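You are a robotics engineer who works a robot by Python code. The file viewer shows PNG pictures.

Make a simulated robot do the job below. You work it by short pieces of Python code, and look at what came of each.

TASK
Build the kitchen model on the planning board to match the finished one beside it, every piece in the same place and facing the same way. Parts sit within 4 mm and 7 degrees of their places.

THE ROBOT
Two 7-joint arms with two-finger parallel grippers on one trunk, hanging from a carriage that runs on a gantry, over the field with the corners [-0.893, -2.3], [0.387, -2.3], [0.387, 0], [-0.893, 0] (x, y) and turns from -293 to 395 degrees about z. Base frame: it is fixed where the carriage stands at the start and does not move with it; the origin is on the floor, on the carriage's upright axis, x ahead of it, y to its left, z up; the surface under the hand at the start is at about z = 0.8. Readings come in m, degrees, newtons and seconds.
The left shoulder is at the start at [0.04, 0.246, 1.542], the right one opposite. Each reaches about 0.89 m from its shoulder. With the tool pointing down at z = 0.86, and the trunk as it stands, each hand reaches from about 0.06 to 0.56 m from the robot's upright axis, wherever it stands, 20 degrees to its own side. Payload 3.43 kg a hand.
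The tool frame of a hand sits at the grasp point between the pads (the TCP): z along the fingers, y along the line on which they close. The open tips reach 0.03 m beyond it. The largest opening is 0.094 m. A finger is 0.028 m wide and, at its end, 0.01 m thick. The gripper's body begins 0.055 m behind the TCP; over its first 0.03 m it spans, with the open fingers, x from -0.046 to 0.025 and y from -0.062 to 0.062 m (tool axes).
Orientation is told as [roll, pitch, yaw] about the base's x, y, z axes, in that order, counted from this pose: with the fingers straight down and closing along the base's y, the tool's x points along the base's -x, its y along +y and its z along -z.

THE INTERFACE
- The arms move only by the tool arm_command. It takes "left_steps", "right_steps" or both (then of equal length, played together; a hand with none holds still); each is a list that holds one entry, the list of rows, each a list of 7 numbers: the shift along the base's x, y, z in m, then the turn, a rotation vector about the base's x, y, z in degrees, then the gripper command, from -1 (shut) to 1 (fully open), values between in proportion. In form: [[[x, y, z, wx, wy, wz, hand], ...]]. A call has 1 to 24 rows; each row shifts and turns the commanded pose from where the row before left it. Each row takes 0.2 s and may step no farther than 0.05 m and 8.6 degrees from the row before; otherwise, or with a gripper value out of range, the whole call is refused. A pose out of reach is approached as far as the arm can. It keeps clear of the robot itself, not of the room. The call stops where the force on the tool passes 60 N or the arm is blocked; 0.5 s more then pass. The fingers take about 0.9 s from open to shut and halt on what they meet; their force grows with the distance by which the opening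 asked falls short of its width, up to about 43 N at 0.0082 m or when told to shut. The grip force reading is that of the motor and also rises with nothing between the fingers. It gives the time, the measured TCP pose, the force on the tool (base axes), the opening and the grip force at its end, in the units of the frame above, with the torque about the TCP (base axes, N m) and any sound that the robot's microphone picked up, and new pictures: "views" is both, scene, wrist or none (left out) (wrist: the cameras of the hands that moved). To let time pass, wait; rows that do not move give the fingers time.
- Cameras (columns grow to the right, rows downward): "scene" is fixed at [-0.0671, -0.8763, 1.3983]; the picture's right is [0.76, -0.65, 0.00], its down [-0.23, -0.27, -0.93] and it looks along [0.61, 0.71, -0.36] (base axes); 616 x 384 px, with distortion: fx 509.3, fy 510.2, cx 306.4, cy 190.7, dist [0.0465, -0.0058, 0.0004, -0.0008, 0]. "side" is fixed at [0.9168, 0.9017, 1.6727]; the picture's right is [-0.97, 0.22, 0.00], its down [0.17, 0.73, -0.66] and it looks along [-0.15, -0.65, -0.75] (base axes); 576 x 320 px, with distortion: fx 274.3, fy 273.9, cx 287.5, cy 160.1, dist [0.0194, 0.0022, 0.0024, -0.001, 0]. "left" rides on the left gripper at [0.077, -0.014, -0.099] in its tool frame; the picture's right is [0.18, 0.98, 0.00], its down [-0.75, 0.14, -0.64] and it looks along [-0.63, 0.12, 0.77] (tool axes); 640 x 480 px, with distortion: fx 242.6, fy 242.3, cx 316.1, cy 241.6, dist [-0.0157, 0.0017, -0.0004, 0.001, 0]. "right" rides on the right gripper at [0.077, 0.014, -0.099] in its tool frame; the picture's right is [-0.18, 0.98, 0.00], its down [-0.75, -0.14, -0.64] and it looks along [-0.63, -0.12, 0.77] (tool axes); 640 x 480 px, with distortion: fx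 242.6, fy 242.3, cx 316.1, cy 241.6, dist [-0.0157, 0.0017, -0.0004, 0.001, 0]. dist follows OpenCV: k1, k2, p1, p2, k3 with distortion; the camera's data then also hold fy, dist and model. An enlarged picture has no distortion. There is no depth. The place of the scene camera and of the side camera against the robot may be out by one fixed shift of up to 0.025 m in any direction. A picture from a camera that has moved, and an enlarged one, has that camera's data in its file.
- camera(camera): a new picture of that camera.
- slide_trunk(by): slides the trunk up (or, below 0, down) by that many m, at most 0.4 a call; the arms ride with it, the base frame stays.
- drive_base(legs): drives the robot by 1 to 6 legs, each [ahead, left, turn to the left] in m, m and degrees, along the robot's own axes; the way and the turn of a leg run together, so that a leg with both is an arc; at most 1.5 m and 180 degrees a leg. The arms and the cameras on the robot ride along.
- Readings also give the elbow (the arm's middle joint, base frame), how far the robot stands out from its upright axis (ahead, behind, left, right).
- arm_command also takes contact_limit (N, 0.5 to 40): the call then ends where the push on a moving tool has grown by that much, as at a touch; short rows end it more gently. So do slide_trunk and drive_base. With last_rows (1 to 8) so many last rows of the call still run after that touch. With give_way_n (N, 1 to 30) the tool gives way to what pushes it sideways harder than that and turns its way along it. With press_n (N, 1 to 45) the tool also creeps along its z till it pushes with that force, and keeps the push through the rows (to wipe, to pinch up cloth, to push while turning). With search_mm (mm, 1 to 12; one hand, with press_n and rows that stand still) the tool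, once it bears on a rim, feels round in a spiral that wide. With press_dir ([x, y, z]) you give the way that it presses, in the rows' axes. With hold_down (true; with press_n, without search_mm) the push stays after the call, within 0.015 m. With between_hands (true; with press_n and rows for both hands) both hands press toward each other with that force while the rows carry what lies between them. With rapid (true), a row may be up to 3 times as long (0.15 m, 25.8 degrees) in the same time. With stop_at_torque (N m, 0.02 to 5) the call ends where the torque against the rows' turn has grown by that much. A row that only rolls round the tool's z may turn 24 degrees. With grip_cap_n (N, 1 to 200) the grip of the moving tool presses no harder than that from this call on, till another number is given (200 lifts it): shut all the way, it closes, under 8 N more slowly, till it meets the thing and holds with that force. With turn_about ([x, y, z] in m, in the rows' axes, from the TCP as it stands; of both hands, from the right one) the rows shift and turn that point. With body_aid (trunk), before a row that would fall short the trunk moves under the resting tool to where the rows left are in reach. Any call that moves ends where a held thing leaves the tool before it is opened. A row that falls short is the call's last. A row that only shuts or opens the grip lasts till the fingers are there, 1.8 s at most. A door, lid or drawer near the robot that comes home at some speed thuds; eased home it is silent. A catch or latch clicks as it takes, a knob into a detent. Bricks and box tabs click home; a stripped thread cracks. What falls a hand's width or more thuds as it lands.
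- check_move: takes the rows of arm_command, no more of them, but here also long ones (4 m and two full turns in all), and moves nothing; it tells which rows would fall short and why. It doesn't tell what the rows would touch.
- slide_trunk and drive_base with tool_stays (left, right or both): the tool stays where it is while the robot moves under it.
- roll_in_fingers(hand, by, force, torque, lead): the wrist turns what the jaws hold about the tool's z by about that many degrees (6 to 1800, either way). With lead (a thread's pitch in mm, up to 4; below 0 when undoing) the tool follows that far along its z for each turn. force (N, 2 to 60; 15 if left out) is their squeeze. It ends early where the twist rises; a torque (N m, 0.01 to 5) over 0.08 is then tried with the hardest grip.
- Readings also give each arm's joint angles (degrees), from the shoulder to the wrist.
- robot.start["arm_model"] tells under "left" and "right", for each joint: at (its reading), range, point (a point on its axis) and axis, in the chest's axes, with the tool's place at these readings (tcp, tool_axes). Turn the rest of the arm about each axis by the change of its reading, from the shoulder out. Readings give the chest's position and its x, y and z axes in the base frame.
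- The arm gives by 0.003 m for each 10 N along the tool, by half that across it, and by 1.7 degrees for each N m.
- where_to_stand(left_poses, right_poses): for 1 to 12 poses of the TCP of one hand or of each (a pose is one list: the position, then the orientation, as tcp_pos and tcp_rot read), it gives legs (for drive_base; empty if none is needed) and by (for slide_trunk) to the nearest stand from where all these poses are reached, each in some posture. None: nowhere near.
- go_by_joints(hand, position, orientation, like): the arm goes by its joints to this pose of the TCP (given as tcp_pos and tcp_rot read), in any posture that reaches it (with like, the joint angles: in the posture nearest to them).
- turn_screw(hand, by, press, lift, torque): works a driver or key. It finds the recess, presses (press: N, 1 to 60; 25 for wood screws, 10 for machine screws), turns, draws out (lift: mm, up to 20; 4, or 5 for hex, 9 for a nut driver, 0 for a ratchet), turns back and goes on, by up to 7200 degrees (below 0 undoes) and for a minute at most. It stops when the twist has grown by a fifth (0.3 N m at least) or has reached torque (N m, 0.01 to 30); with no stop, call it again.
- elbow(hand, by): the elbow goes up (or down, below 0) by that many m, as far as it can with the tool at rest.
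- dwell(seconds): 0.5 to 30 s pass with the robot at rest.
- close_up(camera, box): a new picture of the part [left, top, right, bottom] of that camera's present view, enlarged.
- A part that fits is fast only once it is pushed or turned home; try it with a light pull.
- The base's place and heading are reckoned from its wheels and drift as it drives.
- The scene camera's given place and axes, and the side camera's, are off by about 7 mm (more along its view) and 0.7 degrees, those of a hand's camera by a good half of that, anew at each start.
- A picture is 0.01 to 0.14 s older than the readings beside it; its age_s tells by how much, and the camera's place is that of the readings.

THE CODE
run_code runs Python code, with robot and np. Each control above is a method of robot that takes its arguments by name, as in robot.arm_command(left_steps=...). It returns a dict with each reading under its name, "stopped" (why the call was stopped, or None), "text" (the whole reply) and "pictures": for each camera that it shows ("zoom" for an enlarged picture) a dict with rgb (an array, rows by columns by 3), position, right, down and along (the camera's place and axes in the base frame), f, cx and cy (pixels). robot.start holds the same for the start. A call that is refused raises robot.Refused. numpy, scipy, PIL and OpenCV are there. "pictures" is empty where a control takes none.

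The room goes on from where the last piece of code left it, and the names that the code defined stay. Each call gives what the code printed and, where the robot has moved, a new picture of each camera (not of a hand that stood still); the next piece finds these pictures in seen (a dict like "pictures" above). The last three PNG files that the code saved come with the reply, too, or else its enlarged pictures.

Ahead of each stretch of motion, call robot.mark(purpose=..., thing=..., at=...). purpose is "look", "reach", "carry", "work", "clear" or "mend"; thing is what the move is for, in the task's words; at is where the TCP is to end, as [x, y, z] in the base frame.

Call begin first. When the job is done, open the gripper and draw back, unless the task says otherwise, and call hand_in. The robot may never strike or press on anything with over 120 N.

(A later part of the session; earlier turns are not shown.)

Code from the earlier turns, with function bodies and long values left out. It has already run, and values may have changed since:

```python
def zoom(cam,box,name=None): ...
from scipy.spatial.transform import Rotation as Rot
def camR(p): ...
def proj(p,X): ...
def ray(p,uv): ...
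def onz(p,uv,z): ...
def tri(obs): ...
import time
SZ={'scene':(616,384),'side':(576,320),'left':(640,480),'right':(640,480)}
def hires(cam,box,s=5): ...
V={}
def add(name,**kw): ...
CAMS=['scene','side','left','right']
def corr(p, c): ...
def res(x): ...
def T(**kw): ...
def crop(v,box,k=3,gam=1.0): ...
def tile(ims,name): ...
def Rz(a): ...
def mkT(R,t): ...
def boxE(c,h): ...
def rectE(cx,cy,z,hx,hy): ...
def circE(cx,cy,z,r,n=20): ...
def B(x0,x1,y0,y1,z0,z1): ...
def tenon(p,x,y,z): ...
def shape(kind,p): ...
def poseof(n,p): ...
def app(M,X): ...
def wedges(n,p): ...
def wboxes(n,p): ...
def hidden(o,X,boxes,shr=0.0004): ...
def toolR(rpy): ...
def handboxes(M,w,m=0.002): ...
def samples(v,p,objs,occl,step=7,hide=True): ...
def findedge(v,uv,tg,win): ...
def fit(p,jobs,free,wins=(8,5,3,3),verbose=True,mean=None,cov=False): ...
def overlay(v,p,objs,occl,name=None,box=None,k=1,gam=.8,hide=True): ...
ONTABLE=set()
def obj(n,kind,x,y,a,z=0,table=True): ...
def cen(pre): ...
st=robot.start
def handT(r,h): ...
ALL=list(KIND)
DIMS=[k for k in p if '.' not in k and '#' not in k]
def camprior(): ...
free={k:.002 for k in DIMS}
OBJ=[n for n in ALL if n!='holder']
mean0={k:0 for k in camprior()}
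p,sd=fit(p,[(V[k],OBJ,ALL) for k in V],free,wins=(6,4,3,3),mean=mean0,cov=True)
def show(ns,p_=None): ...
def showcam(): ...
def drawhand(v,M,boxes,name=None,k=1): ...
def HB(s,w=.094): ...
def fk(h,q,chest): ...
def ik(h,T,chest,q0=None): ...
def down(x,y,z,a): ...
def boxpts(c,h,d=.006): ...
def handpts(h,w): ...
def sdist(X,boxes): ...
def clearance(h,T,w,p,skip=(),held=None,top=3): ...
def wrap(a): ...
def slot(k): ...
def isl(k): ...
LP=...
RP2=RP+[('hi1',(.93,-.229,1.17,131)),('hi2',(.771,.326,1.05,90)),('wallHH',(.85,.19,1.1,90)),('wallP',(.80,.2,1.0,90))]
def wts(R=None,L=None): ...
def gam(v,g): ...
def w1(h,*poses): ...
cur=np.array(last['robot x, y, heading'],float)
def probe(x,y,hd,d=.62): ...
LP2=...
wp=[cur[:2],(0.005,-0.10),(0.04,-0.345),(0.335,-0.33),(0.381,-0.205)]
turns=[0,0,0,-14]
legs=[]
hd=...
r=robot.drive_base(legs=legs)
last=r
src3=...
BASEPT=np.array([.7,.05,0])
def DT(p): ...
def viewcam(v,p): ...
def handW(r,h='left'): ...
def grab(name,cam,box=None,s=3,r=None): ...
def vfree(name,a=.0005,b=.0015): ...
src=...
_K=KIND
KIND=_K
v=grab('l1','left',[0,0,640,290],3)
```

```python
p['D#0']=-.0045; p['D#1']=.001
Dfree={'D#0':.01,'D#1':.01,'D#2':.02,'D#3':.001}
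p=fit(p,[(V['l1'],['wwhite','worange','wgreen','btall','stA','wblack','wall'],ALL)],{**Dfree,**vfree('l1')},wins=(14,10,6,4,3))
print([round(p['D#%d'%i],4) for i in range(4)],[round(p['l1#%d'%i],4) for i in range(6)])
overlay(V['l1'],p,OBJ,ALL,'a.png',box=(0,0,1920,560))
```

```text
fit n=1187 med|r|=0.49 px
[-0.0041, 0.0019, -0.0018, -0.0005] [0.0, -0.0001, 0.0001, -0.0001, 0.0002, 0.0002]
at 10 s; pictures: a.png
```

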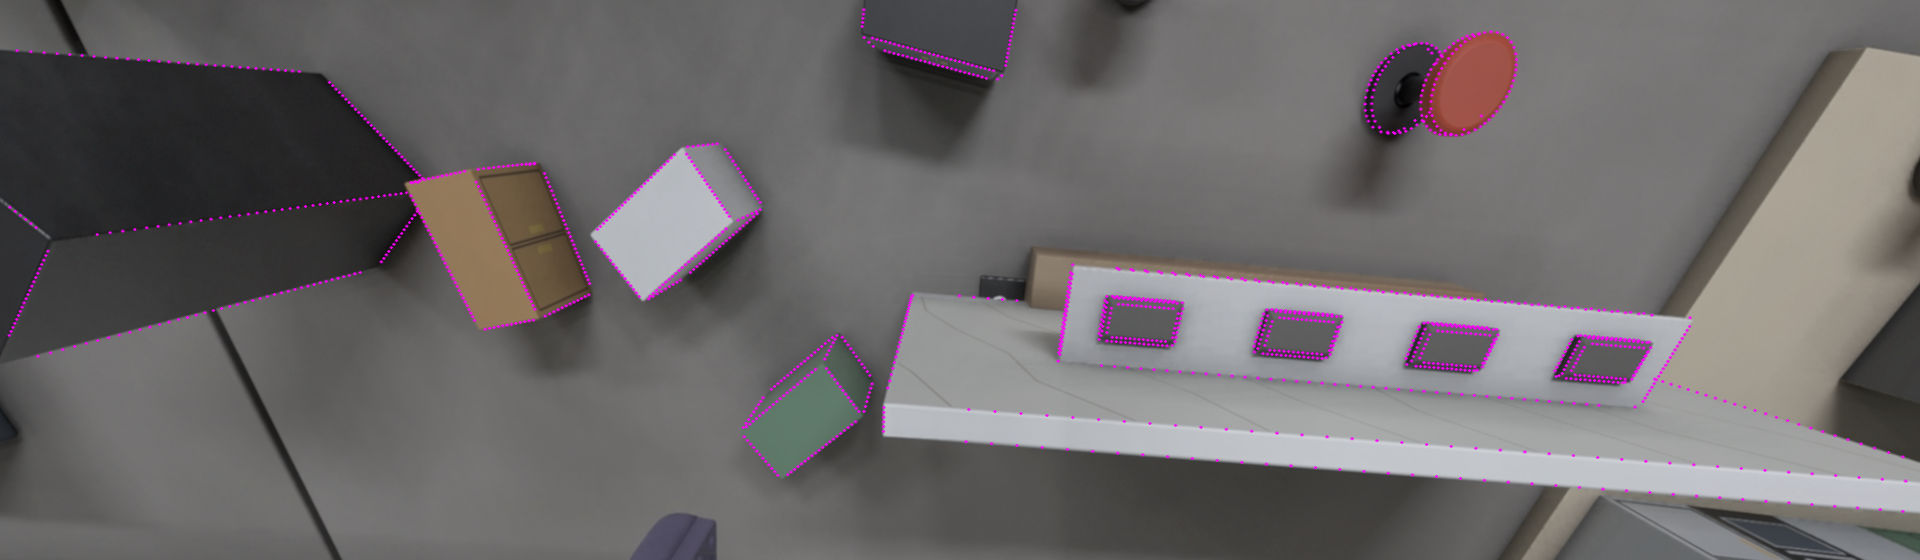

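```python
src4=r'''
def gv(w): return float(np.clip(-1+2*w/.094,-1,1))
def curve(pts,rad=.06):
    pts=[np.array(a,float) for a in pts]; pts=[a for i,a in enumerate(pts) if i==0 or np.linalg.norm(a-pts[i-1])>1e-6]
    if len(pts)==1: pts=pts*2
    out=[pts[0]]; rads=list(rad) if np.iterable(rad) else [rad]*len(pts)
    for i in range(1,len(pts)-1):
        a,b,c=pts[i-1:i+2]; la,lc=np.linalg.norm(b-a),np.linalg.norm(c-b)
        ra=min(rads[i-1],la*(.85 if i==1 else .5)); rc=min(rads[i-1],lc*(.85 if i==len(pts)-2 else .5))
        s=b+(a-b)/la*ra; e=b+(c-b)/lc*rc
        for t in np.linspace(0,1,25): out.append((1-t)**2*s+2*t*(1-t)*b+t*t*e)
    out.append(pts[-1]); out=np.array(out); L=np.r_[0,np.cumsum(np.linalg.norm(np.diff(out,axis=0),axis=1))]
    return out,L
def trap(t,a=.25,b=None):
    b=a if b is None else b; t=np.clip(t,0,1); v=1/(1-a/2-b/2)
    return np.where(t<a,v*t*t/(2*a),np.where(t>1-b,1-v*(1-t)**2/(2*b),v*(t-a/2)))
def yawof(T): return np.degrees(np.arctan2(-T[1,0],-T[0,0]))
CMD={}; GW={}; YAW={}
def sync(h='left'):
    CMD[h]=handT(last,h)
def cmdW(h='left'): return DT(p)@CMD[h]
def plan(via,T1,h='left',turn=None,rot=(0,1),w=None,wt=(0,1),rad=.06,vmax=.042,n=None,ramp=(.22,.3),nmin=3,T0=None,w0=None):
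    """world-frame poses, one per row, from the commanded pose through via to T1"""
    T0=cmdW(h) if T0 is None else T0; w0=GW[h] if w0 is None else w0; w=w0 if w is None else w
    Cv,L=curve([T0[:3,3]]+list(via)+[T1[:3,3]],rad)
    if turn is None: turn=wrap(yawof(T1)-yawof(T0))
    else: turn=turn+wrap(yawof(T1)-yawof(T0)-turn)
    rest=Rot.from_matrix(T1[:3,:3]@(Rz(turn)@T0[:3,:3]).T).as_rotvec()
    for m in ([n] if n else range(nmin,60)):
        t=np.arange(m+1)/m; s=trap(t,*ramp)*L[-1]; X=np.stack([np.interp(s,L,Cv[:,i]) for i in range(3)],1)
        f=trap((t-rot[0])/(rot[1]-rot[0]),.12 if abs(turn)<140 else .03)
        if np.diff(s).max()<=vmax and np.diff(f).max()*np.hypot(turn,np.degrees(np.linalg.norm(rest)))<=8.55: break
    g=np.clip((t-wt[0])/(wt[1]-wt[0]),0,1)
    return [(mkT(Rot.from_rotvec(rest*f[i]).as_matrix()@Rz(turn*f[i])@T0[:3,:3],X[i]),w0+(w-w0)*g[i]) for i in range(1,m+1)]
def torows(path,h='left'):
    Di=np.linalg.inv(DT(p)); A=CMD[h]; rows=[]
    for T,w in path:
        Bm=Di@T; rows.append([*map(float,Bm[:3,3]-A[:3,3]),*map(float,np.degrees(Rot.from_matrix(Bm[:3,:3]@A[:3,:3].T).as_rotvec())),gv(w)]); A=Bm
    return rows,A
HELD={}
def heldpts(h='left'):
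    if h not in HELD: return None
    n,G=HELD[h]; return app(G,np.concatenate([boxpts(c,hh,.005) for c,hh in shape(KIND[n],p)[1][:2 if KIND[n]=='wall' else 9]]))
def check(path,h='left',skip=(),quiet=False,wmin=0):
    sk=list(skip)+([HELD[h][0]] if h in HELD else []); hp=heldpts(h); o=[]; A=cmdW(h)
    for T,w in path:
        M=T.copy(); M[:3,3]=(A[:3,3]+T[:3,3])/2
        o.append(min(clearance(h,X,max(w,wmin),p,sk,hp,1)[0] for X in(M,T))); A=T
    if not quiet:
        print(len(path),'rows; clearance:',' '.join('%s %.0f;'%(b,a) for a,b in o))
        if len(path)<=24: print(robot.check_move(**{h+'_steps':[torows(path,h)[0]]})['text'][:600])
    return o
def go(path,h='left',**kw):
    global last
    while path:
        k=len(path) if len(path)<=24 else (len(path)+1)//2
        rows,A=torows(path[:k],h); r=robot.arm_command(**{h+'_steps':[rows]},**kw); last=r; GW[h]=path[k-1][1]; path=path[k:]
        CMD[h]=A
        if r['stopped'] or 'short' in r['text']:
            print(r['text'])
            if r['stopped']: sync(h)
            break
    M=handT(r,h); e=np.degrees(Rot.from_matrix(M[:3,:3]@CMD[h][:3,:3].T).as_rotvec())
    print('t',r['t'],'tcp',r[h+'_tcp_pos'],r[h+'_tcp_rot'],'err mm',((M[:3,3]-CMD[h][:3,3])*1000).round(1),e.round(2),'F',r[h+'_ft_force'],'w',r[h+'_grip_width'],r[h+'_grip_force'],'q',r[h+'_joint angles'],'chest z',r['chest position'][2],[l for l in r['text'].split('\n') if 'sound' in l or 'heard' in l])
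    return r
def mark(purpose,thing,T): robot.mark(purpose=purpose,thing=thing,at=[round(float(a),4) for a in (np.linalg.inv(DT(p))@T)[:3,3]])
def up(T,dz,dx=0,dy=0):
    M=T.copy(); M[:3,3]+=[dx,dy,dz]; return M
'''
open('lib4.py','w').write(src4); exec(src4)
sync('left'); sync('right'); GW.update(left=.094,right=.094)
def graspT(n,phi,depth=.024):
    H={'base':p['uh'],'tall':p['th'],'wunit':p['wh']}[KIND[n]]
    return down(p[n+'.x'],p[n+'.y'],p['zt']+H-depth+.03,p[n+'.a']+phi)
Tg=graspT('green',90); Th=up(Tg,.045)
path=plan([(.80,0,1.085),(.63,-.065,1.0)],Th,w=.066,rad=.12)
check(path); print(yawof(Tg))
```

```text
15 rows; clearance: wall 62; wall 61; wall 60; wall 64; wall 84; wall 112; wall 144; blue 151; dgrey 135; dgrey 114; green 87; green 61; green 40; green 27; green 23;
left hand would fall short: row 4, 5, 6, 7 (row 4: the arm would meet the robot's body; short by 0.038 m and 0.0 degrees; another posture of the arm reaches the last pose; with body_aid the robot looks for a place from which the rows are in reach)
-6.004657329577641
at 10 s; pictures: scene, side
```

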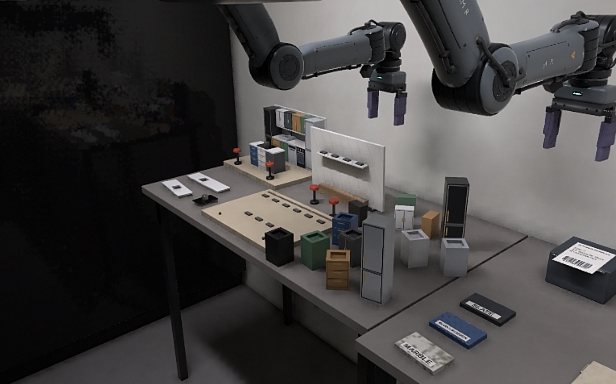

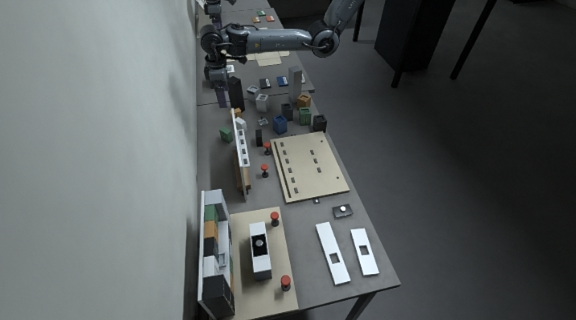

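```python
path=plan([(.64,-.062,.975)],Th,w=.066,rad=.08)
_=check(path)
```

```text
14 rows; clearance: wall 61; wall 54; wall 45; wall 45; wall 66; wall 98; blue 123; blue 110; dgrey 97; dgrey 80; green 59; green 40; green 28; green 23;
every row is in reach
at 10 s; pictures: scene, side
```

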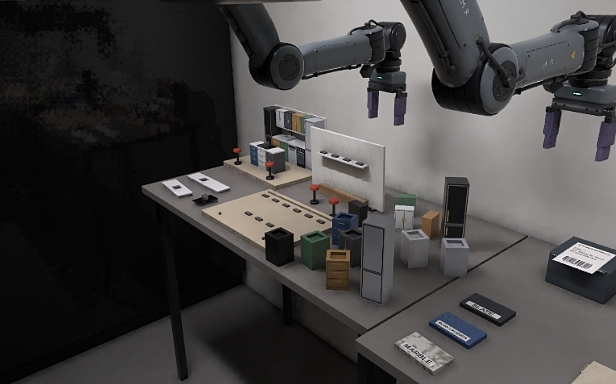

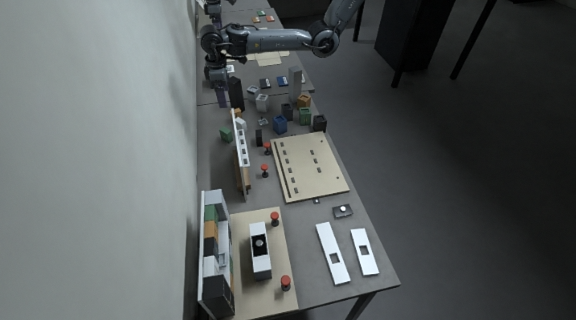

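```python
mark('reach','green base cabinet',Tg)
go(path)
v=grab('l2','left',[0,0,640,310],3)
p=fit(p,[(v,OBJ,ALL)],vfree('l2',.002,.004),wins=(14,9,5,3))
print(np.array([p['l2#%d'%i] for i in range(3)])*1000,np.degrees([p['l2#%d'%i] for i in range(3,6)]))
overlay(v,p,OBJ,ALL,'a.png')
```

```text
t 13.3 tcp [0.6337, -0.0657, 0.9231] [0.2, 0.0, -5.8] err mm [-0.4  1.  -0.2] [ 0.2  -0.02  0.1 ] F [-0.6, -0.3, -0.8] w 0.0661 0.0 q [-24.1, 12.6, -19.4, 103.6, -11.9, -76.6, 35.4] chest z 1.5419 []
fit n=1662 med|r|=0.41 px
[-0.281   3.1672 -0.3106] [-0.0133  0.0425 -0.0211]
at 13 s; pictures: scene, left, side, a.png
```

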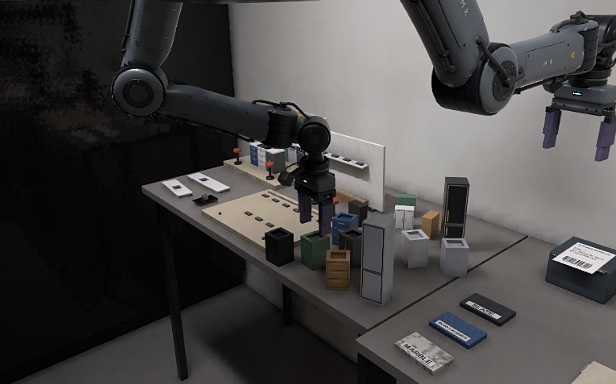

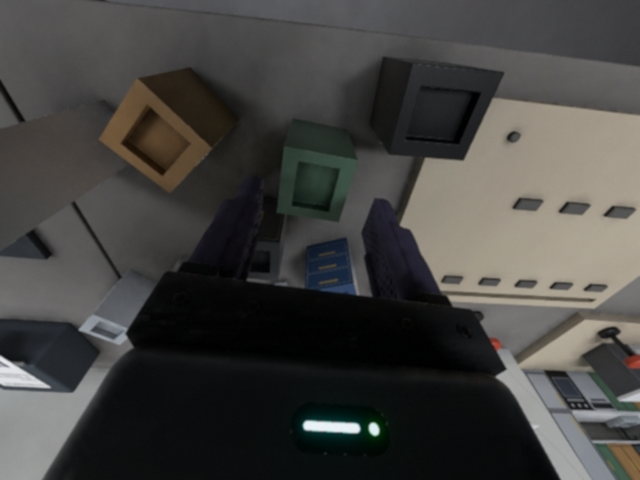

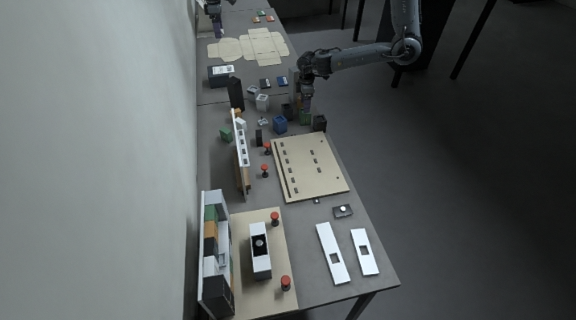

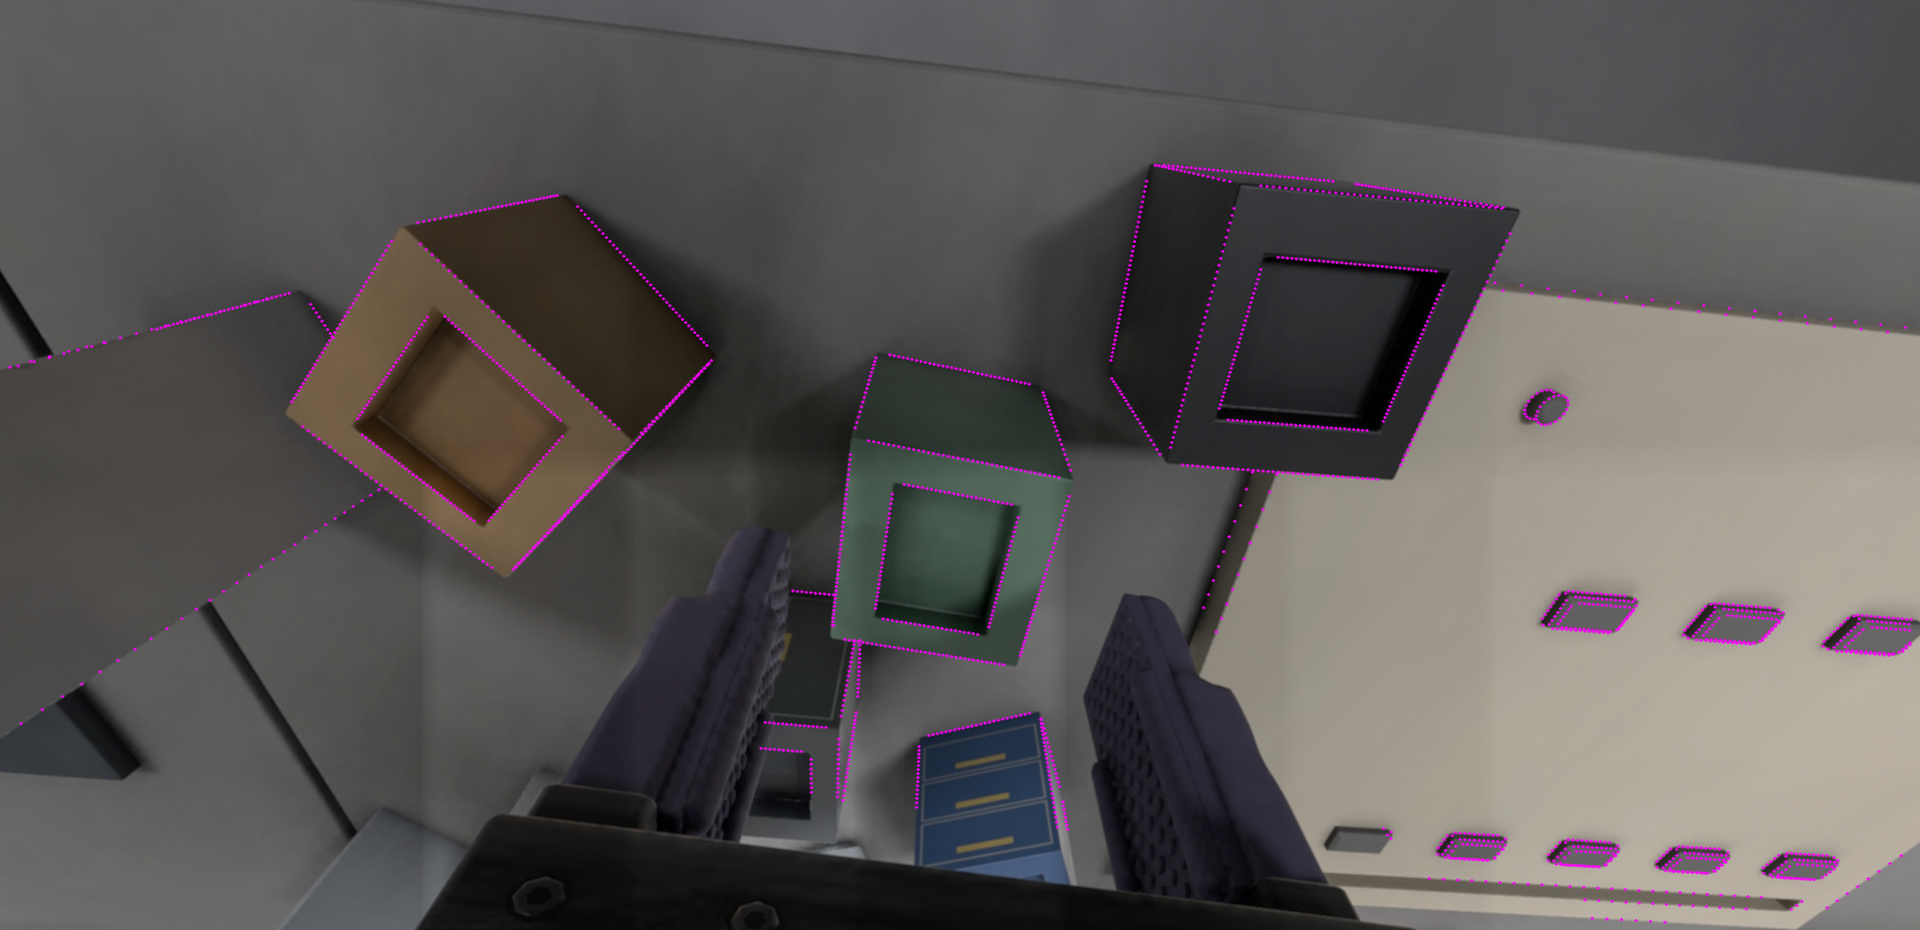

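```python
for k in('l0','r0'):
    V[k]['id']=k
    for i in range(6): p[k+'#%d'%i]=0.
gfree=dict(free); 
for k in('tc','tz','hbt','Wh'): gfree.pop(k,None)
gfree.update(Dfree); gfree['D#3']=.0005; gfree['zt']=.01
for k in DIMS:
    if k in gfree and k!='zt': gfree[k]=.01
for k in list(gfree):
    if k.endswith(('.x','.y','.z')): gfree[k]=.02
gmean=dict(mean0); gmean['D#3']=0
for k in('l0','r0','l1','l2'):
    gfree.update(vfree(k,.0006,.002)); gmean.update({a:0 for a in vfree(k)})
t0=time.time()
q,sd=fit(p,[(V[k],OBJ,ALL) for k in V],gfree,wins=(4,3,3),mean=gmean,cov=True); print(time.time()-t0)
print({k:round(q[k]*1000,1) for k in DIMS})
def showv(q,ks):
    for c in ks: print(c,np.array([q[c+'#%d'%i] for i in range(3)])*1000,np.degrees([q[c+'#%d'%i] for i in range(3,6)]))
showv(q,CAMS+['l0','r0','l1','l2']); print([round(q['D#%d'%i],4) for i in range(4)]); show(['green','board'],q)
```

```text
fit n=12707 med|r|=0.24 px
4.560259103775024
{'zt': 799.3, 'ud': 47.7, 'uw': 49.6, 'uh': 71.3, 'pox': -0.2, 'pd': 28.1, 'pw': 34.2, 'th': 177.0, 'wd': 26.8, 'wh': 59.3, 'tx': 11.9, 'ty': 23.8, 'tz': 5.0, 'tc': 1.4, 'bx0': -199.7, 'bx1': 46.6, 'bw': 339.5, 'bt': 15.7, 'slx': 28.9, 'slw': 8.9, 'sll': 306.9, 'pitch': 51.0, 'isx': -114.8, 'isy': 0.0, 'pgx': -174.8, 'pgy': 104.9, 'pgh': 5.0, 'pgr': 3.9, 'Wt': 8.1, 'Wl': 305.8, 'Wh': 192.5, 'shd': 27.0, 'shl': 199.5, 'shz': 65.8, 'sht': 3.4, 'shx': -18.1, 'ltl': 201.8, 'itl': 151.1, 'topd': 48.9, 'topt': 4.2, 'hox': 0.0, 'hod': 25.9, 'how': 32.0, 'hbd': 42.1, 'hbw': 65.3, 'hbt': 2.5, 'poth': 15.2, 'potr': 9.5, 'skd': 34.0, 'skw': 39.9, 'skh': 9.3, 'skx': -3.0, 'skid': 22.1, 'skiw': 32.1, 'sfh': 6.1, 'sfr': 13.9, 'sth': 53.8, 'sst': 7.5, 'ssr': 13.9}
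scene [-5.0026 -3.1531 10.1893] [-0.2389 -0.4733  0.9024]
side [-16.1233  10.9491  -7.2109] [ 0.0581 -0.1329  0.3425]
left [ 1.3085 -0.1121 -2.1826] [ 0.2216  0.0424 -0.1239]
right [-1.582  -0.3444  1.5108] [-0.0106  0.0079  0.2852]
l0 [ 0.0573 -0.0335 -0.0608] [-0.001   0.0125 -0.0432]
r0 [-0.0633 -0.0138  0.0604] [-0.0017  0.0013  0.0456]
l1 [ 0.1051 -0.3465  0.4842] [ 0.0399 -0.0328  0.0109]
l2 [-0.1101  0.3755 -0.5107] [-0.0035  0.0271  0.0124]
[-0.002, -0.0001, -0.0003, 0.0]
green [ 0.6297 -0.0655  0.7993] -96.01 []
board [0.7718 0.2    0.8149] -0.23 []
at 13 s; pictures: none, as the robot has not moved
```

```python
p=q
def grip(path,w): return path+[(path[-1][0],w)]
Tg=graspT('green',90)
path=grip(plan([],Tg,w=.060,vmax=.018),.041)
_=check(path[:-1],skip=['green'])
go(path)
v=grab('l3','left',[0,0,640,310],3)
q=fit(p,[(v,OBJ,ALL)],{**vfree('l3',.002,.004),'green.x':.003,'green.y':.003,'green.a':2},wins=(8,5,3))
showv(q,['l3']); show(['green']); show(['green'],q)
overlay(v,q,OBJ,ALL,'a.png')
```

```text
4 rows; clearance: oven 24; oven 19; oven 18; oven 16;
every row is in reach
t 15.4 tcp [0.6319, -0.0639, 0.8782] [0.2, 0.1, -6.2] err mm [0.2 1.5 1.6] [ 0.21  0.08 -0.21] F [-0.1, -0.6, 0.4] w 0.0476 34.5 q [-21.0, 13.1, -22.0, 94.2, -10.0, -69.7, 35.2] chest z 1.5419 []
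fit n=1336 med|r|=0.36 px
l3 [ 0.8894  0.8409 -0.6669] [-0.0447 -0.0333 -0.0624]
green [ 0.6297 -0.0655  0.7993] -96.01 []
green [ 0.6302 -0.0645  0.7993] -96.28 []
at 15 s; pictures: scene, left, side, a.png
```

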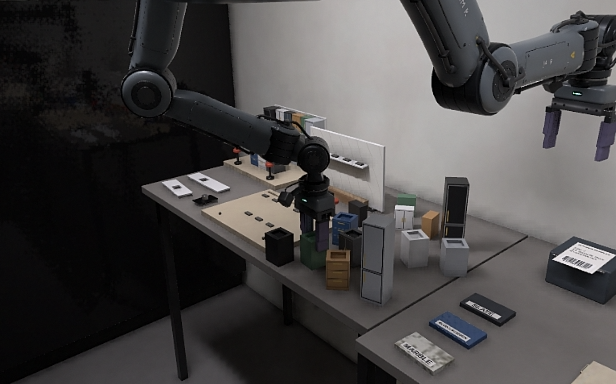

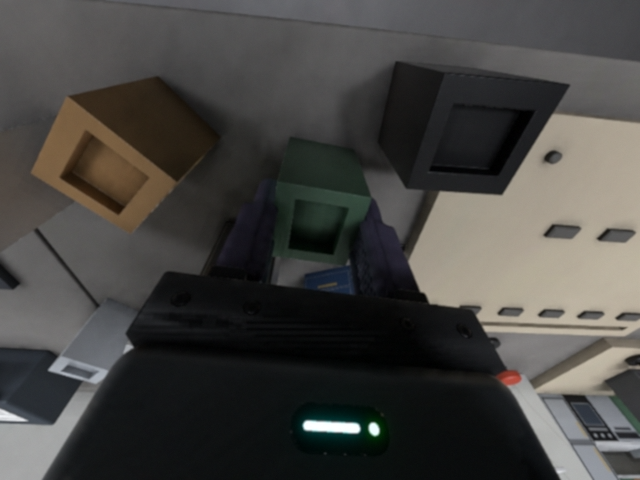

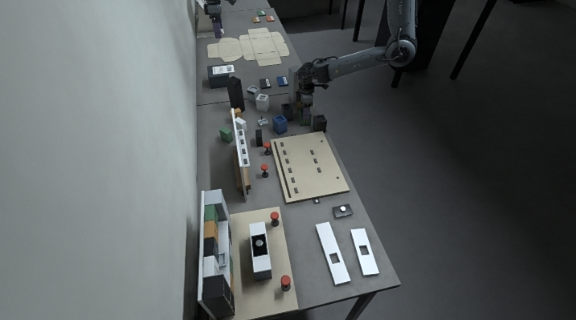

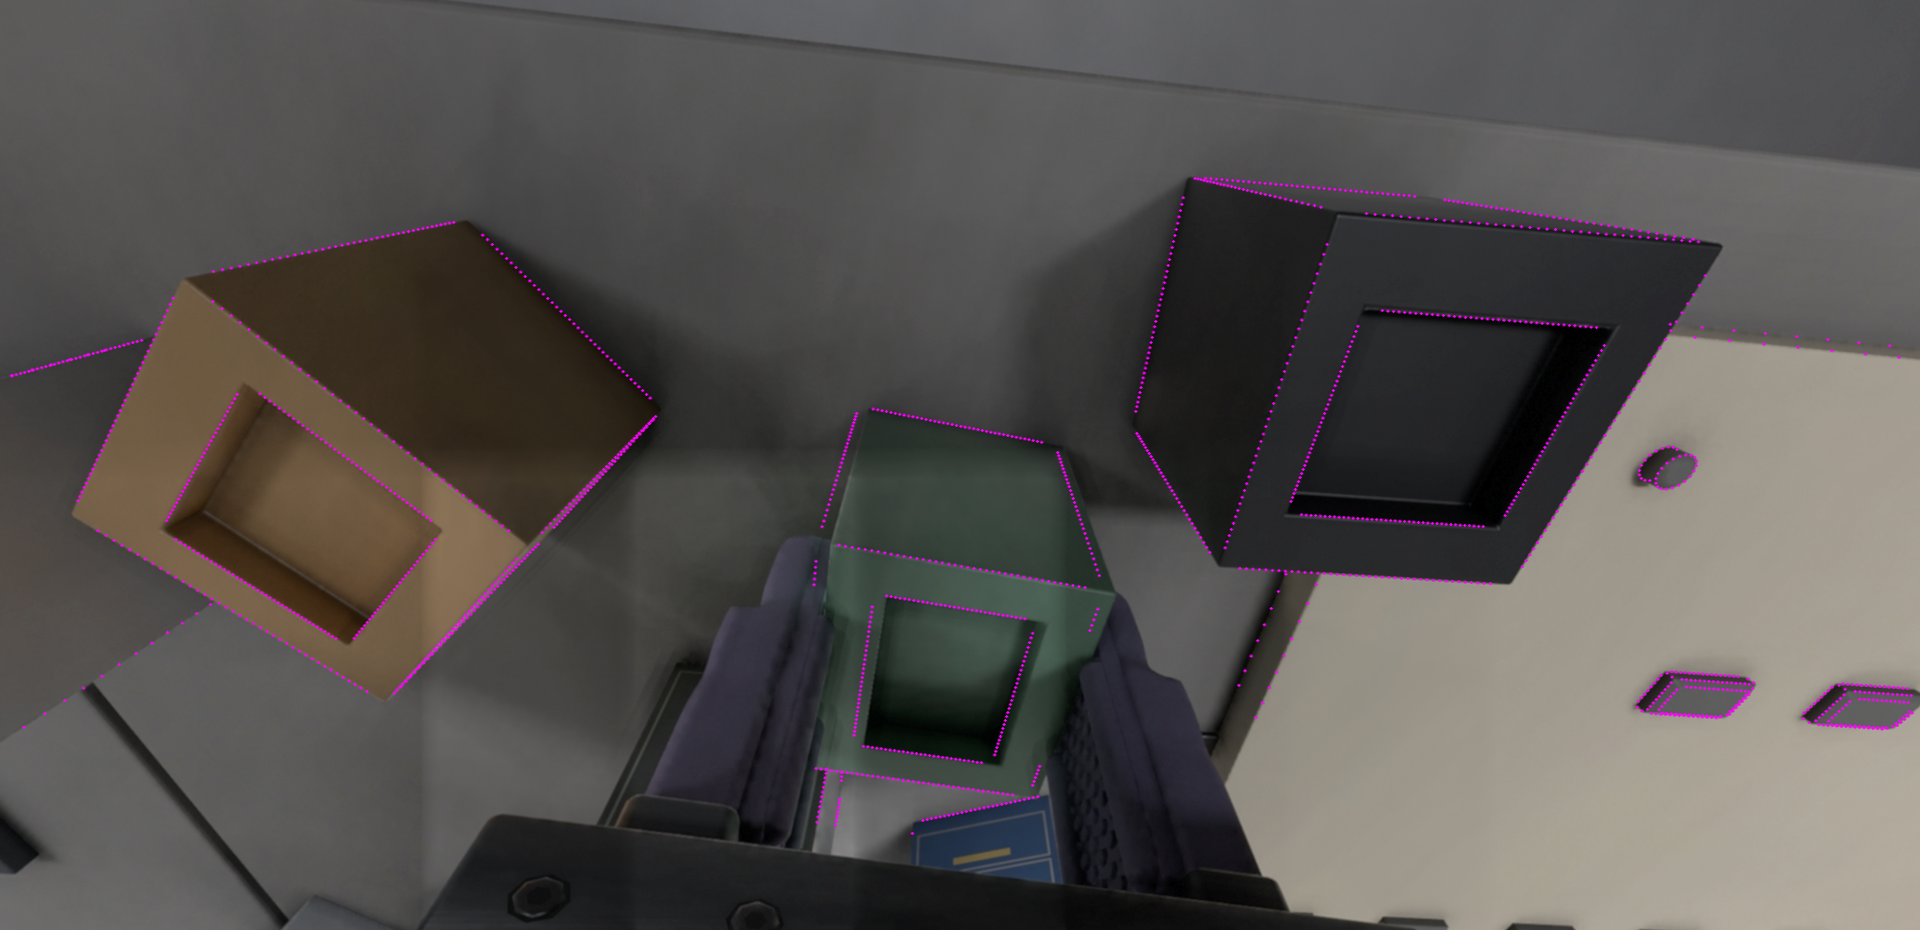

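```python
q['green.y']+=.002
q=fit(q,[(v,['green'],ALL)],{'green.x':.003,'green.y':.003,'green.a':2},wins=(12,8,5,3))
show(['green'],q)
def handfromview(v,q):
    """hand pose in the world as the picture itself places it"""
    v0=dict(v); v0['id']=None
    a=viewcam(v0,q); b=viewcam(v,q)
    return mkT(camR(b).T,b['position'])@np.linalg.inv(mkT(camR(a).T,a['position']))@DT(q)@v['T']
Hh=handfromview(v,q); G=np.linalg.inv(Hh)@poseof('green',q); print(Hh,G,sep='\n'); print((Hh-cmdW())[:3,3]*1000)
overlay(v,q,OBJ,ALL,'a.png',box=(600,350,1400,900),k=1.5)
```

```text
fit n=264 med|r|=0.32 px
green [ 0.6304 -0.0625  0.7993] -96.26 []
[[-0.9942  0.1079 -0.0005  0.6301]
 [ 0.1079  0.9942  0.0026 -0.0632]
 [ 0.0008  0.0025 -1.      0.8793]
 [ 0.      0.      0.      1.    ]]
[[ 0.0012 -1.      0.0008 -0.0003]
 [-1.     -0.0012  0.0025  0.0005]
 [-0.0025 -0.0008 -1.      0.08  ]
 [ 0.      0.      0.      1.    ]]
[0.4051 2.3097 2.7454]
at 15 s; pictures: a.png
```

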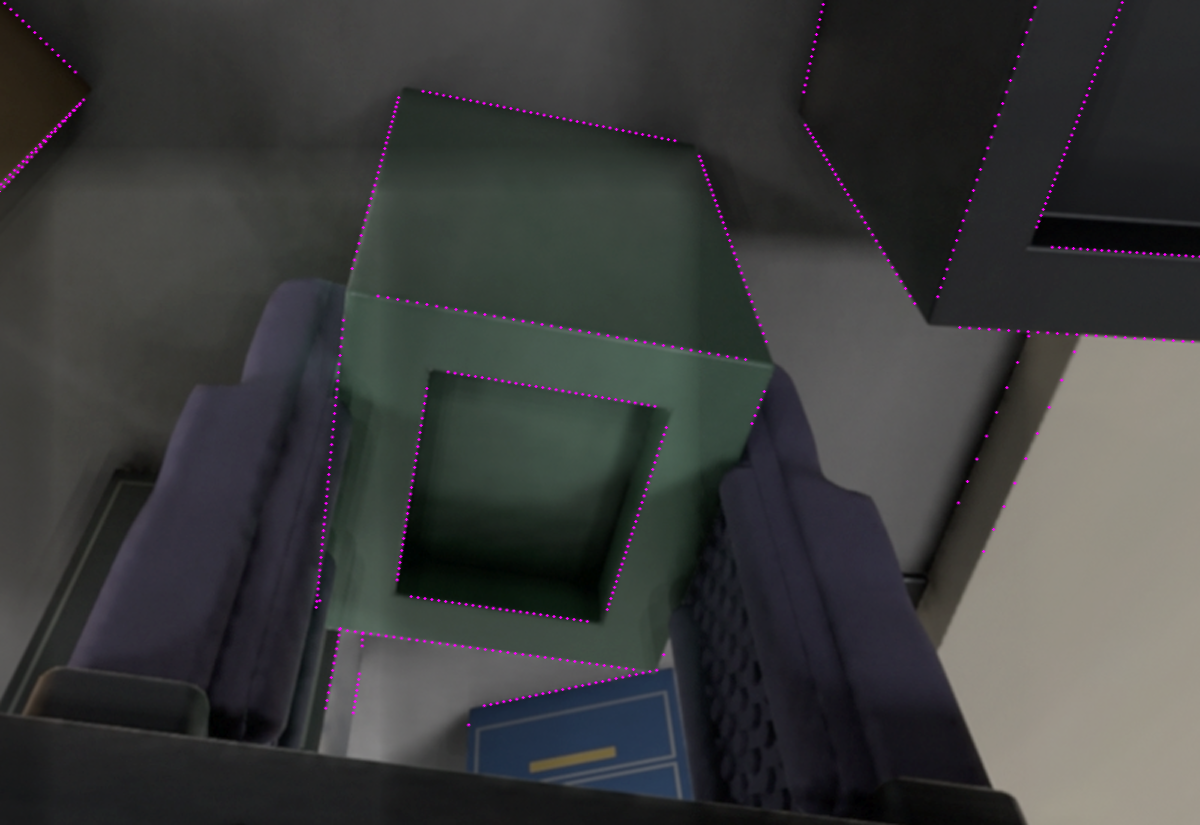

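```python
V['l0']['T']=handT(st,'left')
for k in('l0','l1','l2','l3'):
    u=V[k]; M=np.linalg.inv(u['T'])@mkT(camR(u).T,u['position']); print(k,M[:3,3]*1000,M[:3,0],M[:3,2])
for k in('left',):
    u=last['pictures'].get('left') or seen['left']; print(u['position'],V['l3']['position'])
r=robot.camera(camera='left'); print(r['text']); print(r['pictures']['left']['position'])
ch=mkT(np.array(last['chest axes']).T,last['chest position']); print(fk('left',last['left_joint angles'],ch)[0][:3,3],CMD['left'][:3,3])
```

```text
l0 [ 78.1273 -14.6    -99.0365] [ 0.1836  0.983  -0.0001] [-0.6293  0.1177  0.7683]
l1 [ 78.7596 -16.0989 -99.9   ] [ 0.1825  0.9832 -0.0001] [-0.6317  0.1172  0.7663]
l2 [ 78.217  -14.3355 -98.5506] [0.1841 0.9829 0.0001] [-0.6311  0.1181  0.7666]
l3 [ 77.3231 -15.3845 -97.4195] [ 0.1846  0.9828 -0.0014] [-0.6307  0.1197  0.7667]
[ 0.5535 -0.0712  0.9757] [ 0.5535 -0.0712  0.9757]
taken
[ 0.5535 -0.0712  0.9757]
[ 0.6317 -0.0645  0.8771] [ 0.6317 -0.0654  0.8766]
at 15 s; pictures: none, as the robot has not moved
```

```python
Ms=[np.linalg.inv(V[k]['T'])@mkT(camR(V[k]).T,V[k]['position']) for k in('l0','l1','l2','l3')]
MOUNT=mkT(Rot.from_matrix([M[:3,:3] for M in Ms]).mean().as_matrix(),[.077,-.014,-.099])
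src5=r'''
def setpose(v,T):
    v['given']=mkT(camR(v).T,v['position']); M=T@MOUNT; v['position']=M[:3,3]; v['right'],v['down'],v['along']=M[:3,:3].T; v['Tc']=T
_grab=grab
def lgrab(name,box=(0,0,640,310),s=3):
    v=_grab(name,'left',list(box),s); setpose(v,CMD['left'].copy()); v['hands']=handboxes(cmdW(),last['left_grip_width']); return v
def handfromview(v,q):
    v0=dict(v); v0['id']=None
    a=viewcam(v0,q); b=viewcam(v,q)
    return mkT(camR(b).T,b['position'])@np.linalg.inv(mkT(camR(a).T,a['position']))@DT(q)@v['Tc']
def diff(A,Bm): return ((A[:3,3]-Bm[:3,3])*1000).round(2),np.degrees(Rot.from_matrix(A[:3,:3]@Bm[:3,:3].T).as_rotvec()).round(2)
def setobj(q,n,M):
    ONTABLE.discard(n); a=np.degrees(np.arctan2(M[1,0],M[0,0]))
    for i in range(3):
        rv=Rot.from_matrix(M[:3,:3]@Rz(a).T).as_rotvec(); a+=np.degrees(rv[2])
    rv=np.degrees(Rot.from_matrix(M[:3,:3]@Rz(a).T).as_rotvec())
    q.update({n+'.x':M[0,3],n+'.y':M[1,3],n+'.z':M[2,3],n+'.a':a,n+'.rx':rv[0],n+'.ry':rv[1]})
def ofree(n,xy=.002,z=.002,a=1.5,t=1.): 
    f={n+'.x':xy,n+'.y':xy,n+'.z':z,n+'.a':a}
    if t: f.update({n+'.rx':t,n+'.ry':t})
    return f
def boardT(x,y,z=0): return poseof('board',p)@mkT(np.eye(3),[x,y,z])
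def slotT(k): return boardT(0,(k-3.5)*p['pitch'])
def islT(k): return boardT(p['isx'],(k-2)*p['pitch'])
def locate(name,wins=(14,9,5,3),box=(0,0,640,310),s=3,refs=None,zs=.001,t=.7,show_=True,obox=None):
    """picture from the hand: place the camera on the standing parts, then the held part"""
    global p
    v=lgrab(name,box,s); n=HELD['left'][0] if 'left' in HELD else None
    if n: setobj(p,n,cmdW()@HELD['left'][1])
    refs=refs or [a for a in OBJ if a!=n]
    p=fit(p,[(v,refs,ALL)],vfree(name,.002,.004),wins=wins)
    Hh=handfromview(v,p); v['H']=Hh; v['hands']=handboxes(Hh,last['left_grip_width']); print('hand - command',*diff(Hh,cmdW()))
    if n:
        M0=Hh@HELD['left'][1]; setobj(p,n,M0)
        p=fit(p,[(v,[n],ALL)],ofree(n,z=zs,t=t),wins=wins); M=poseof(n,p); print('held - expected',*diff(M,M0))
        HELD['left']=(n,np.linalg.inv(Hh)@M)
    if show_: overlay(v,p,OBJ,ALL,'a.png',box=obox)
    return v
'''
open('lib5.py','w').write(src5); exec(src5)
p=q
setpose(V['l3'],CMD['left'].copy())
for i in range(6): p['l3#%d'%i]=0.
p=fit(p,[(V['l3'],[a for a in OBJ if a!='green'],ALL)],vfree('l3',.002,.004),wins=(10,8,5,3))
Hh=handfromview(V['l3'],p); print(diff(Hh,cmdW())); G=np.linalg.inv(Hh)@poseof('green',p); print(G)
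HELD['left']=('green',G)
def placeT(M): return M@np.linalg.inv(HELD['left'][1])
Tp=placeT(slotT(4)); T0=cmdW(); print(Tp[:3,3],yawof(Tp))
path=plan([T0[:3,3]+[0,0,.11],Tp[:3,3]+[0,0,.095]],up(Tp,.012),rad=.07,rot=(.1,.9))
_=check(path)
```

```text
fit n=1161 med|r|=0.39 px
(array([-0.03,  1.16,  1.19]), array([ 0.21,  0.02, -0.12]))
[[ 0.0022 -1.      0.0007 -0.0006]
 [-1.     -0.0022  0.0036  0.0017]
 [-0.0036 -0.0007 -1.      0.0785]
 [ 0.      0.      0.      1.    ]]
[0.7739 0.225  0.8934] 89.89978709986094
16 rows; clearance: table 2; table 13; oven 19; oven 18; oven 26; oven 43; oven 55; blue 72; board 91; board 90; board 87; board 69; board 44; board 23; board 11; board 7;
every row is in reach
at 15 s; pictures: scene, side
```

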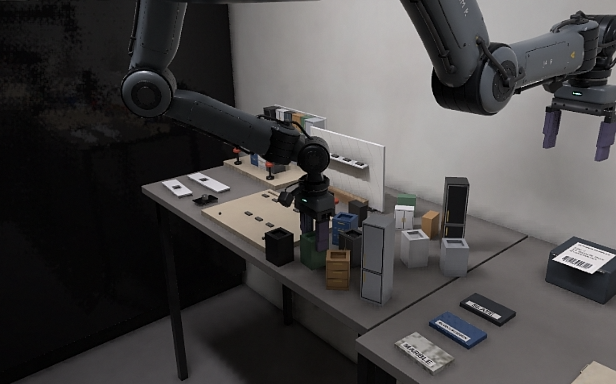

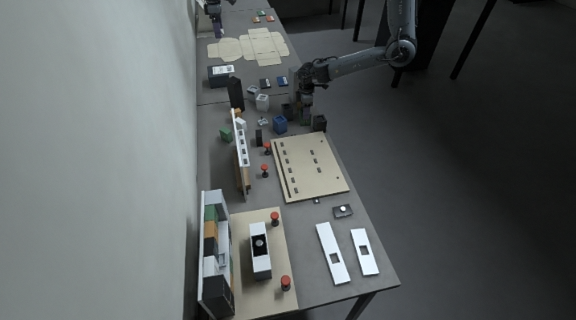

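```python
mark('carry','green base cabinet',Tp)
go(path)
v=locate('l4')
print('part - seat',*diff(poseof('green',p),slotT(4)))
```

```text
t 19.1 tcp [0.7749, 0.2242, 0.9063] [0.3, 0.2, 89.6] err mm [-0.9 -0.9  0.9] [-0.16  0.09 -0.32] F [1.5, -0.4, -0.7] w 0.0475 34.3 q [2.4, -0.7, 36.7, 76.1, 9.3, -77.9, 50.7] chest z 1.5416 []
fit n=772 med|r|=0.60 px
hand - command [ 3.78 -0.89  1.38] [-0.07  0.03 -0.21]
fit n=259 med|r|=0.31 px
held - expected [ 0.22 -0.07  0.01] [-0.13 -0.08 -0.34]
part - seat [ 3.96 -1.05 13.39] [-0.2  -0.05 -0.56]
at 19 s; pictures: scene, left, side, a.png
```

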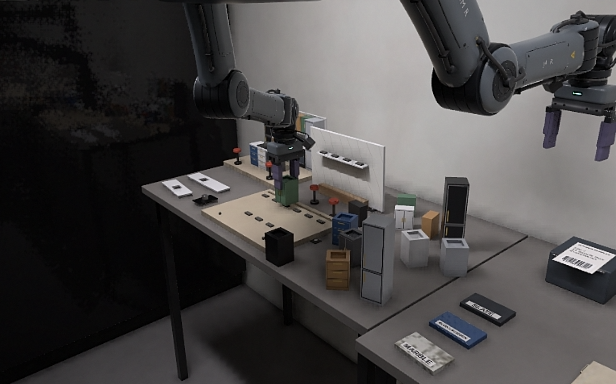

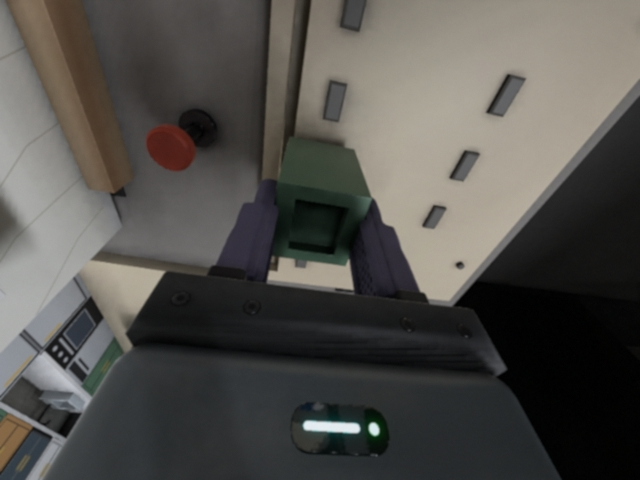

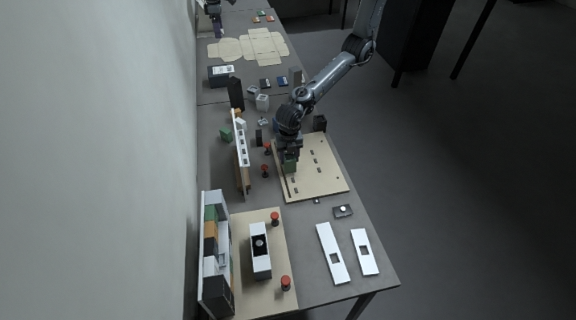

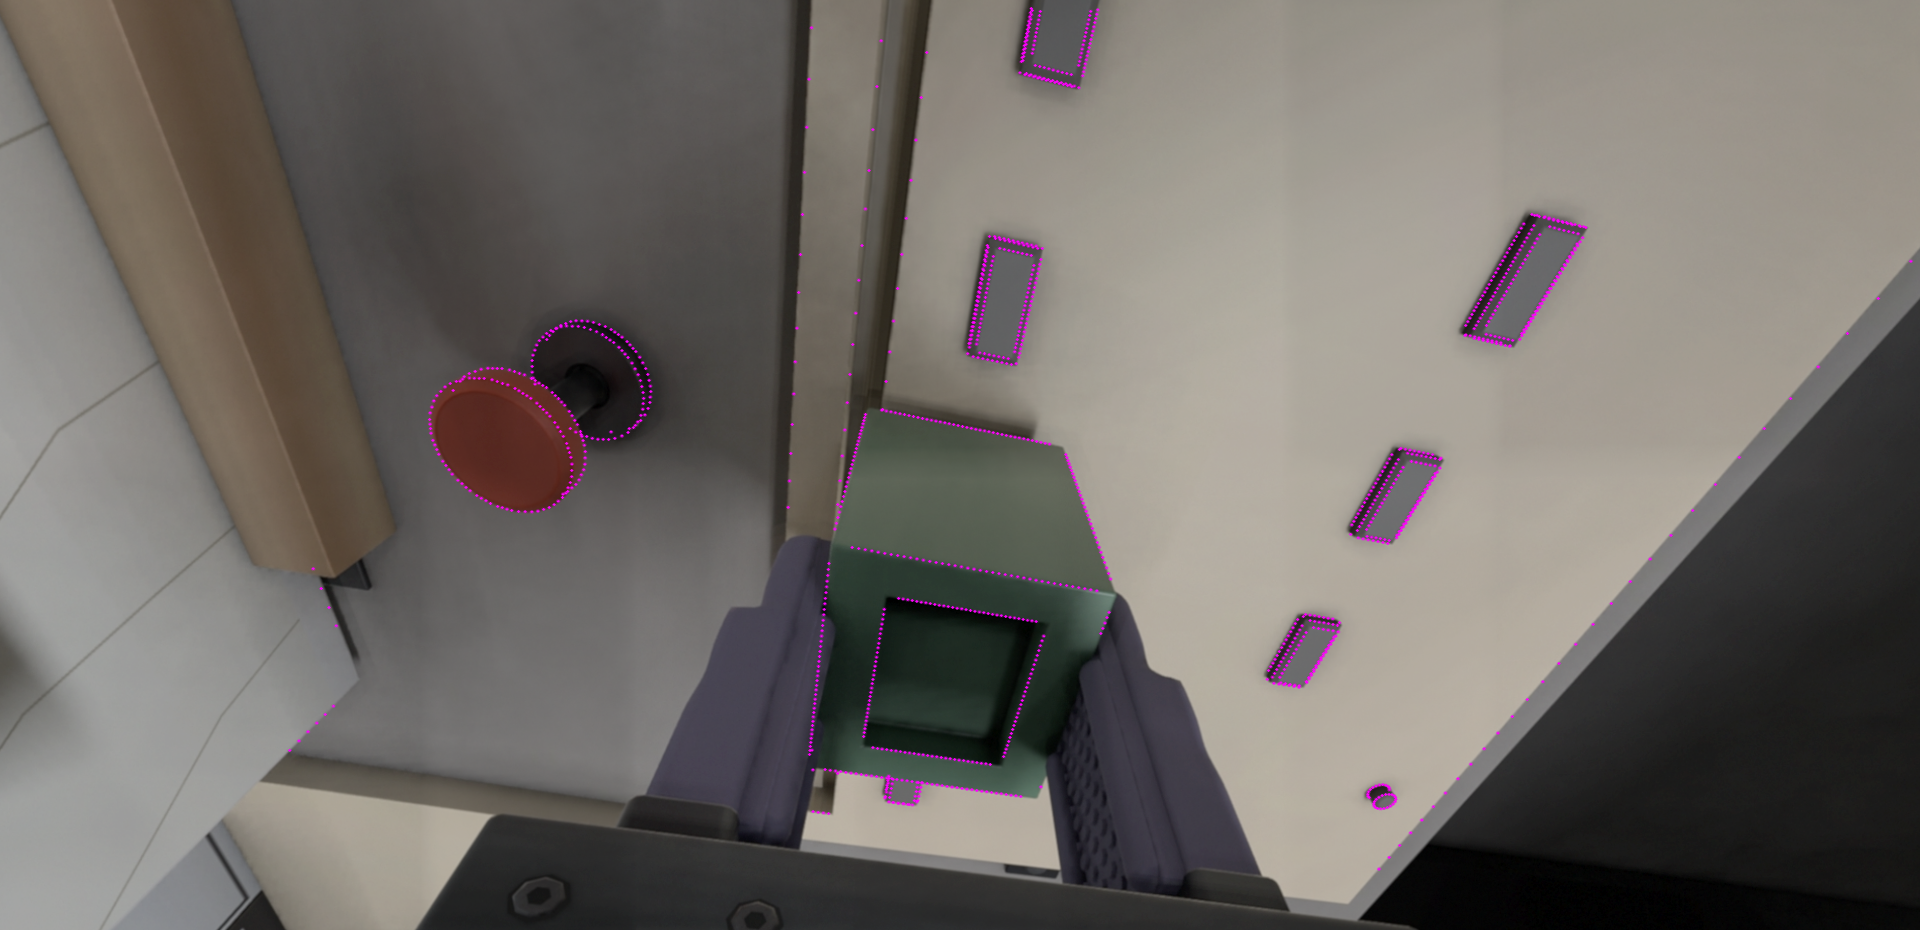

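```python
def fgrab(name,cam,X,half=45,s=None):
    c=proj(seen[cam] if cam in seen else robot.start['pictures'][cam],X)[0]; W_,H_=SZ[cam]
    hw=max(half,52 if cam=='scene' else 48); hh=max(half*.7,33)
    box=[int(max(0,c[0]-hw)),int(max(0,c[1]-hh)),int(min(W_,c[0]+hw)),int(min(H_,c[1]+hh))]
    v=_grab(name,cam,box,s or (5 if cam=='scene' else 6)); v['hands']=handboxes(cmdW(),last['left_grip_width'],.003); return v
X=poseof('green',p)[:3,3]+[0,0,.03]
a=fgrab('fs','scene',X); b=fgrab('fd','side',X)
q=fit(p,[(a,['green'],ALL),(b,['green'],ALL)],ofree('green'),wins=(6,4,3))
print(*diff(poseof('green',q),slotT(4)))
tile([overlay(a,p,OBJ,ALL,k=1.6),overlay(b,p,OBJ,ALL,k=1.4)],'a.png')
```

```text
fit n=153 med|r|=0.32 px
[ 3.92 -0.68 13.25] [-0.15 -0.15 -0.25]
at 19 s; pictures: a.png
```

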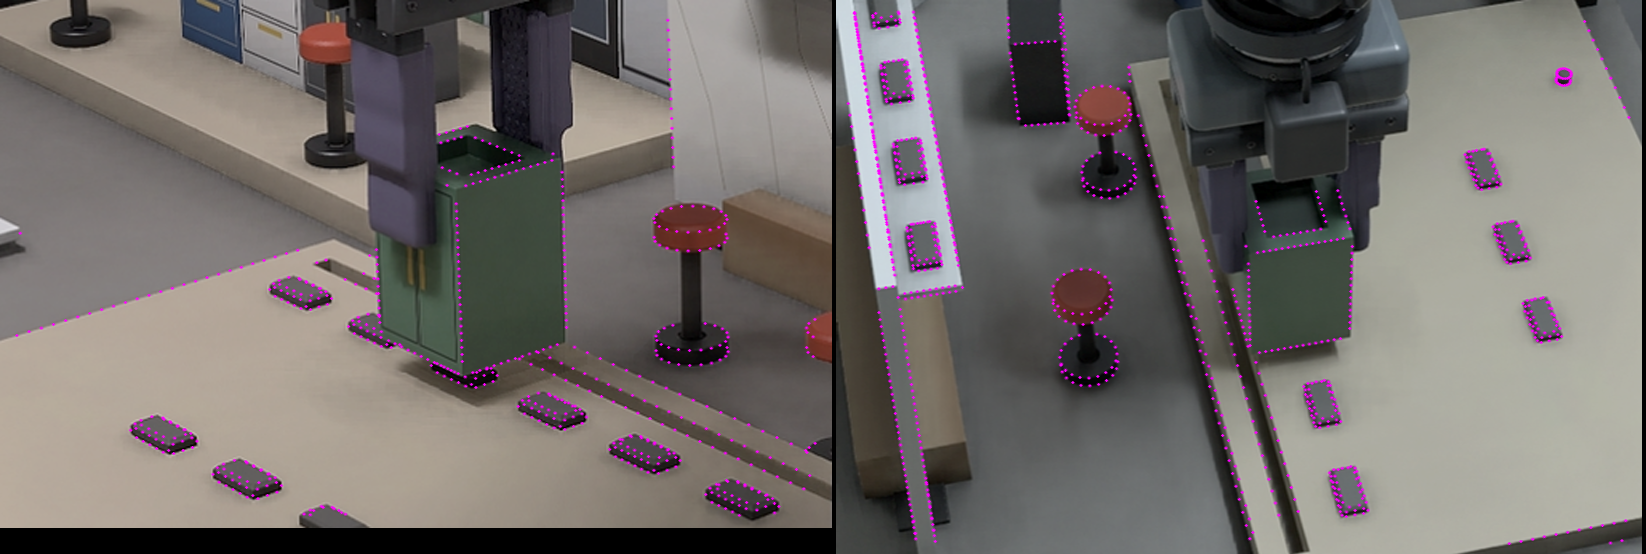

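```python
def seatT(M):
    n=HELD['left'][0]; return M@np.linalg.inv(poseof(n,p))@cmdW()
Ts=seatT(slotT(4))
go(plan([],up(Ts,.006),n=3))
v=locate('l5',wins=(12,8,5,3),show_=False)
print('part - seat',*diff(poseof('green',p),slotT(4)))
```

```text
t 19.8 tcp [0.7709, 0.2259, 0.8999] [0.0, -0.1, 90.1] err mm [-1.   0.   1.9] [-0.05 -0.26 -0.37] F [-1.1, -1.0, -0.3] w 0.0475 34.2 q [2.1, -1.0, 37.2, 75.5, 9.3, -76.3, 50.7] chest z 1.5416 []
fit n=814 med|r|=0.72 px
hand - command [ 3.21 -0.56  1.92] [ 0.06 -0.24 -0.23]
fit n=256 med|r|=0.31 px
held - expected [0.04 0.02 0.02] [ 0.04 -0.03  0.05]
part - seat [-0.18  0.49  6.56] [ 0.17 -0.3   0.03]
at 20 s; pictures: scene, left, side, 355_zoom.png, 356_zoom.png, 357_zoom.png
```

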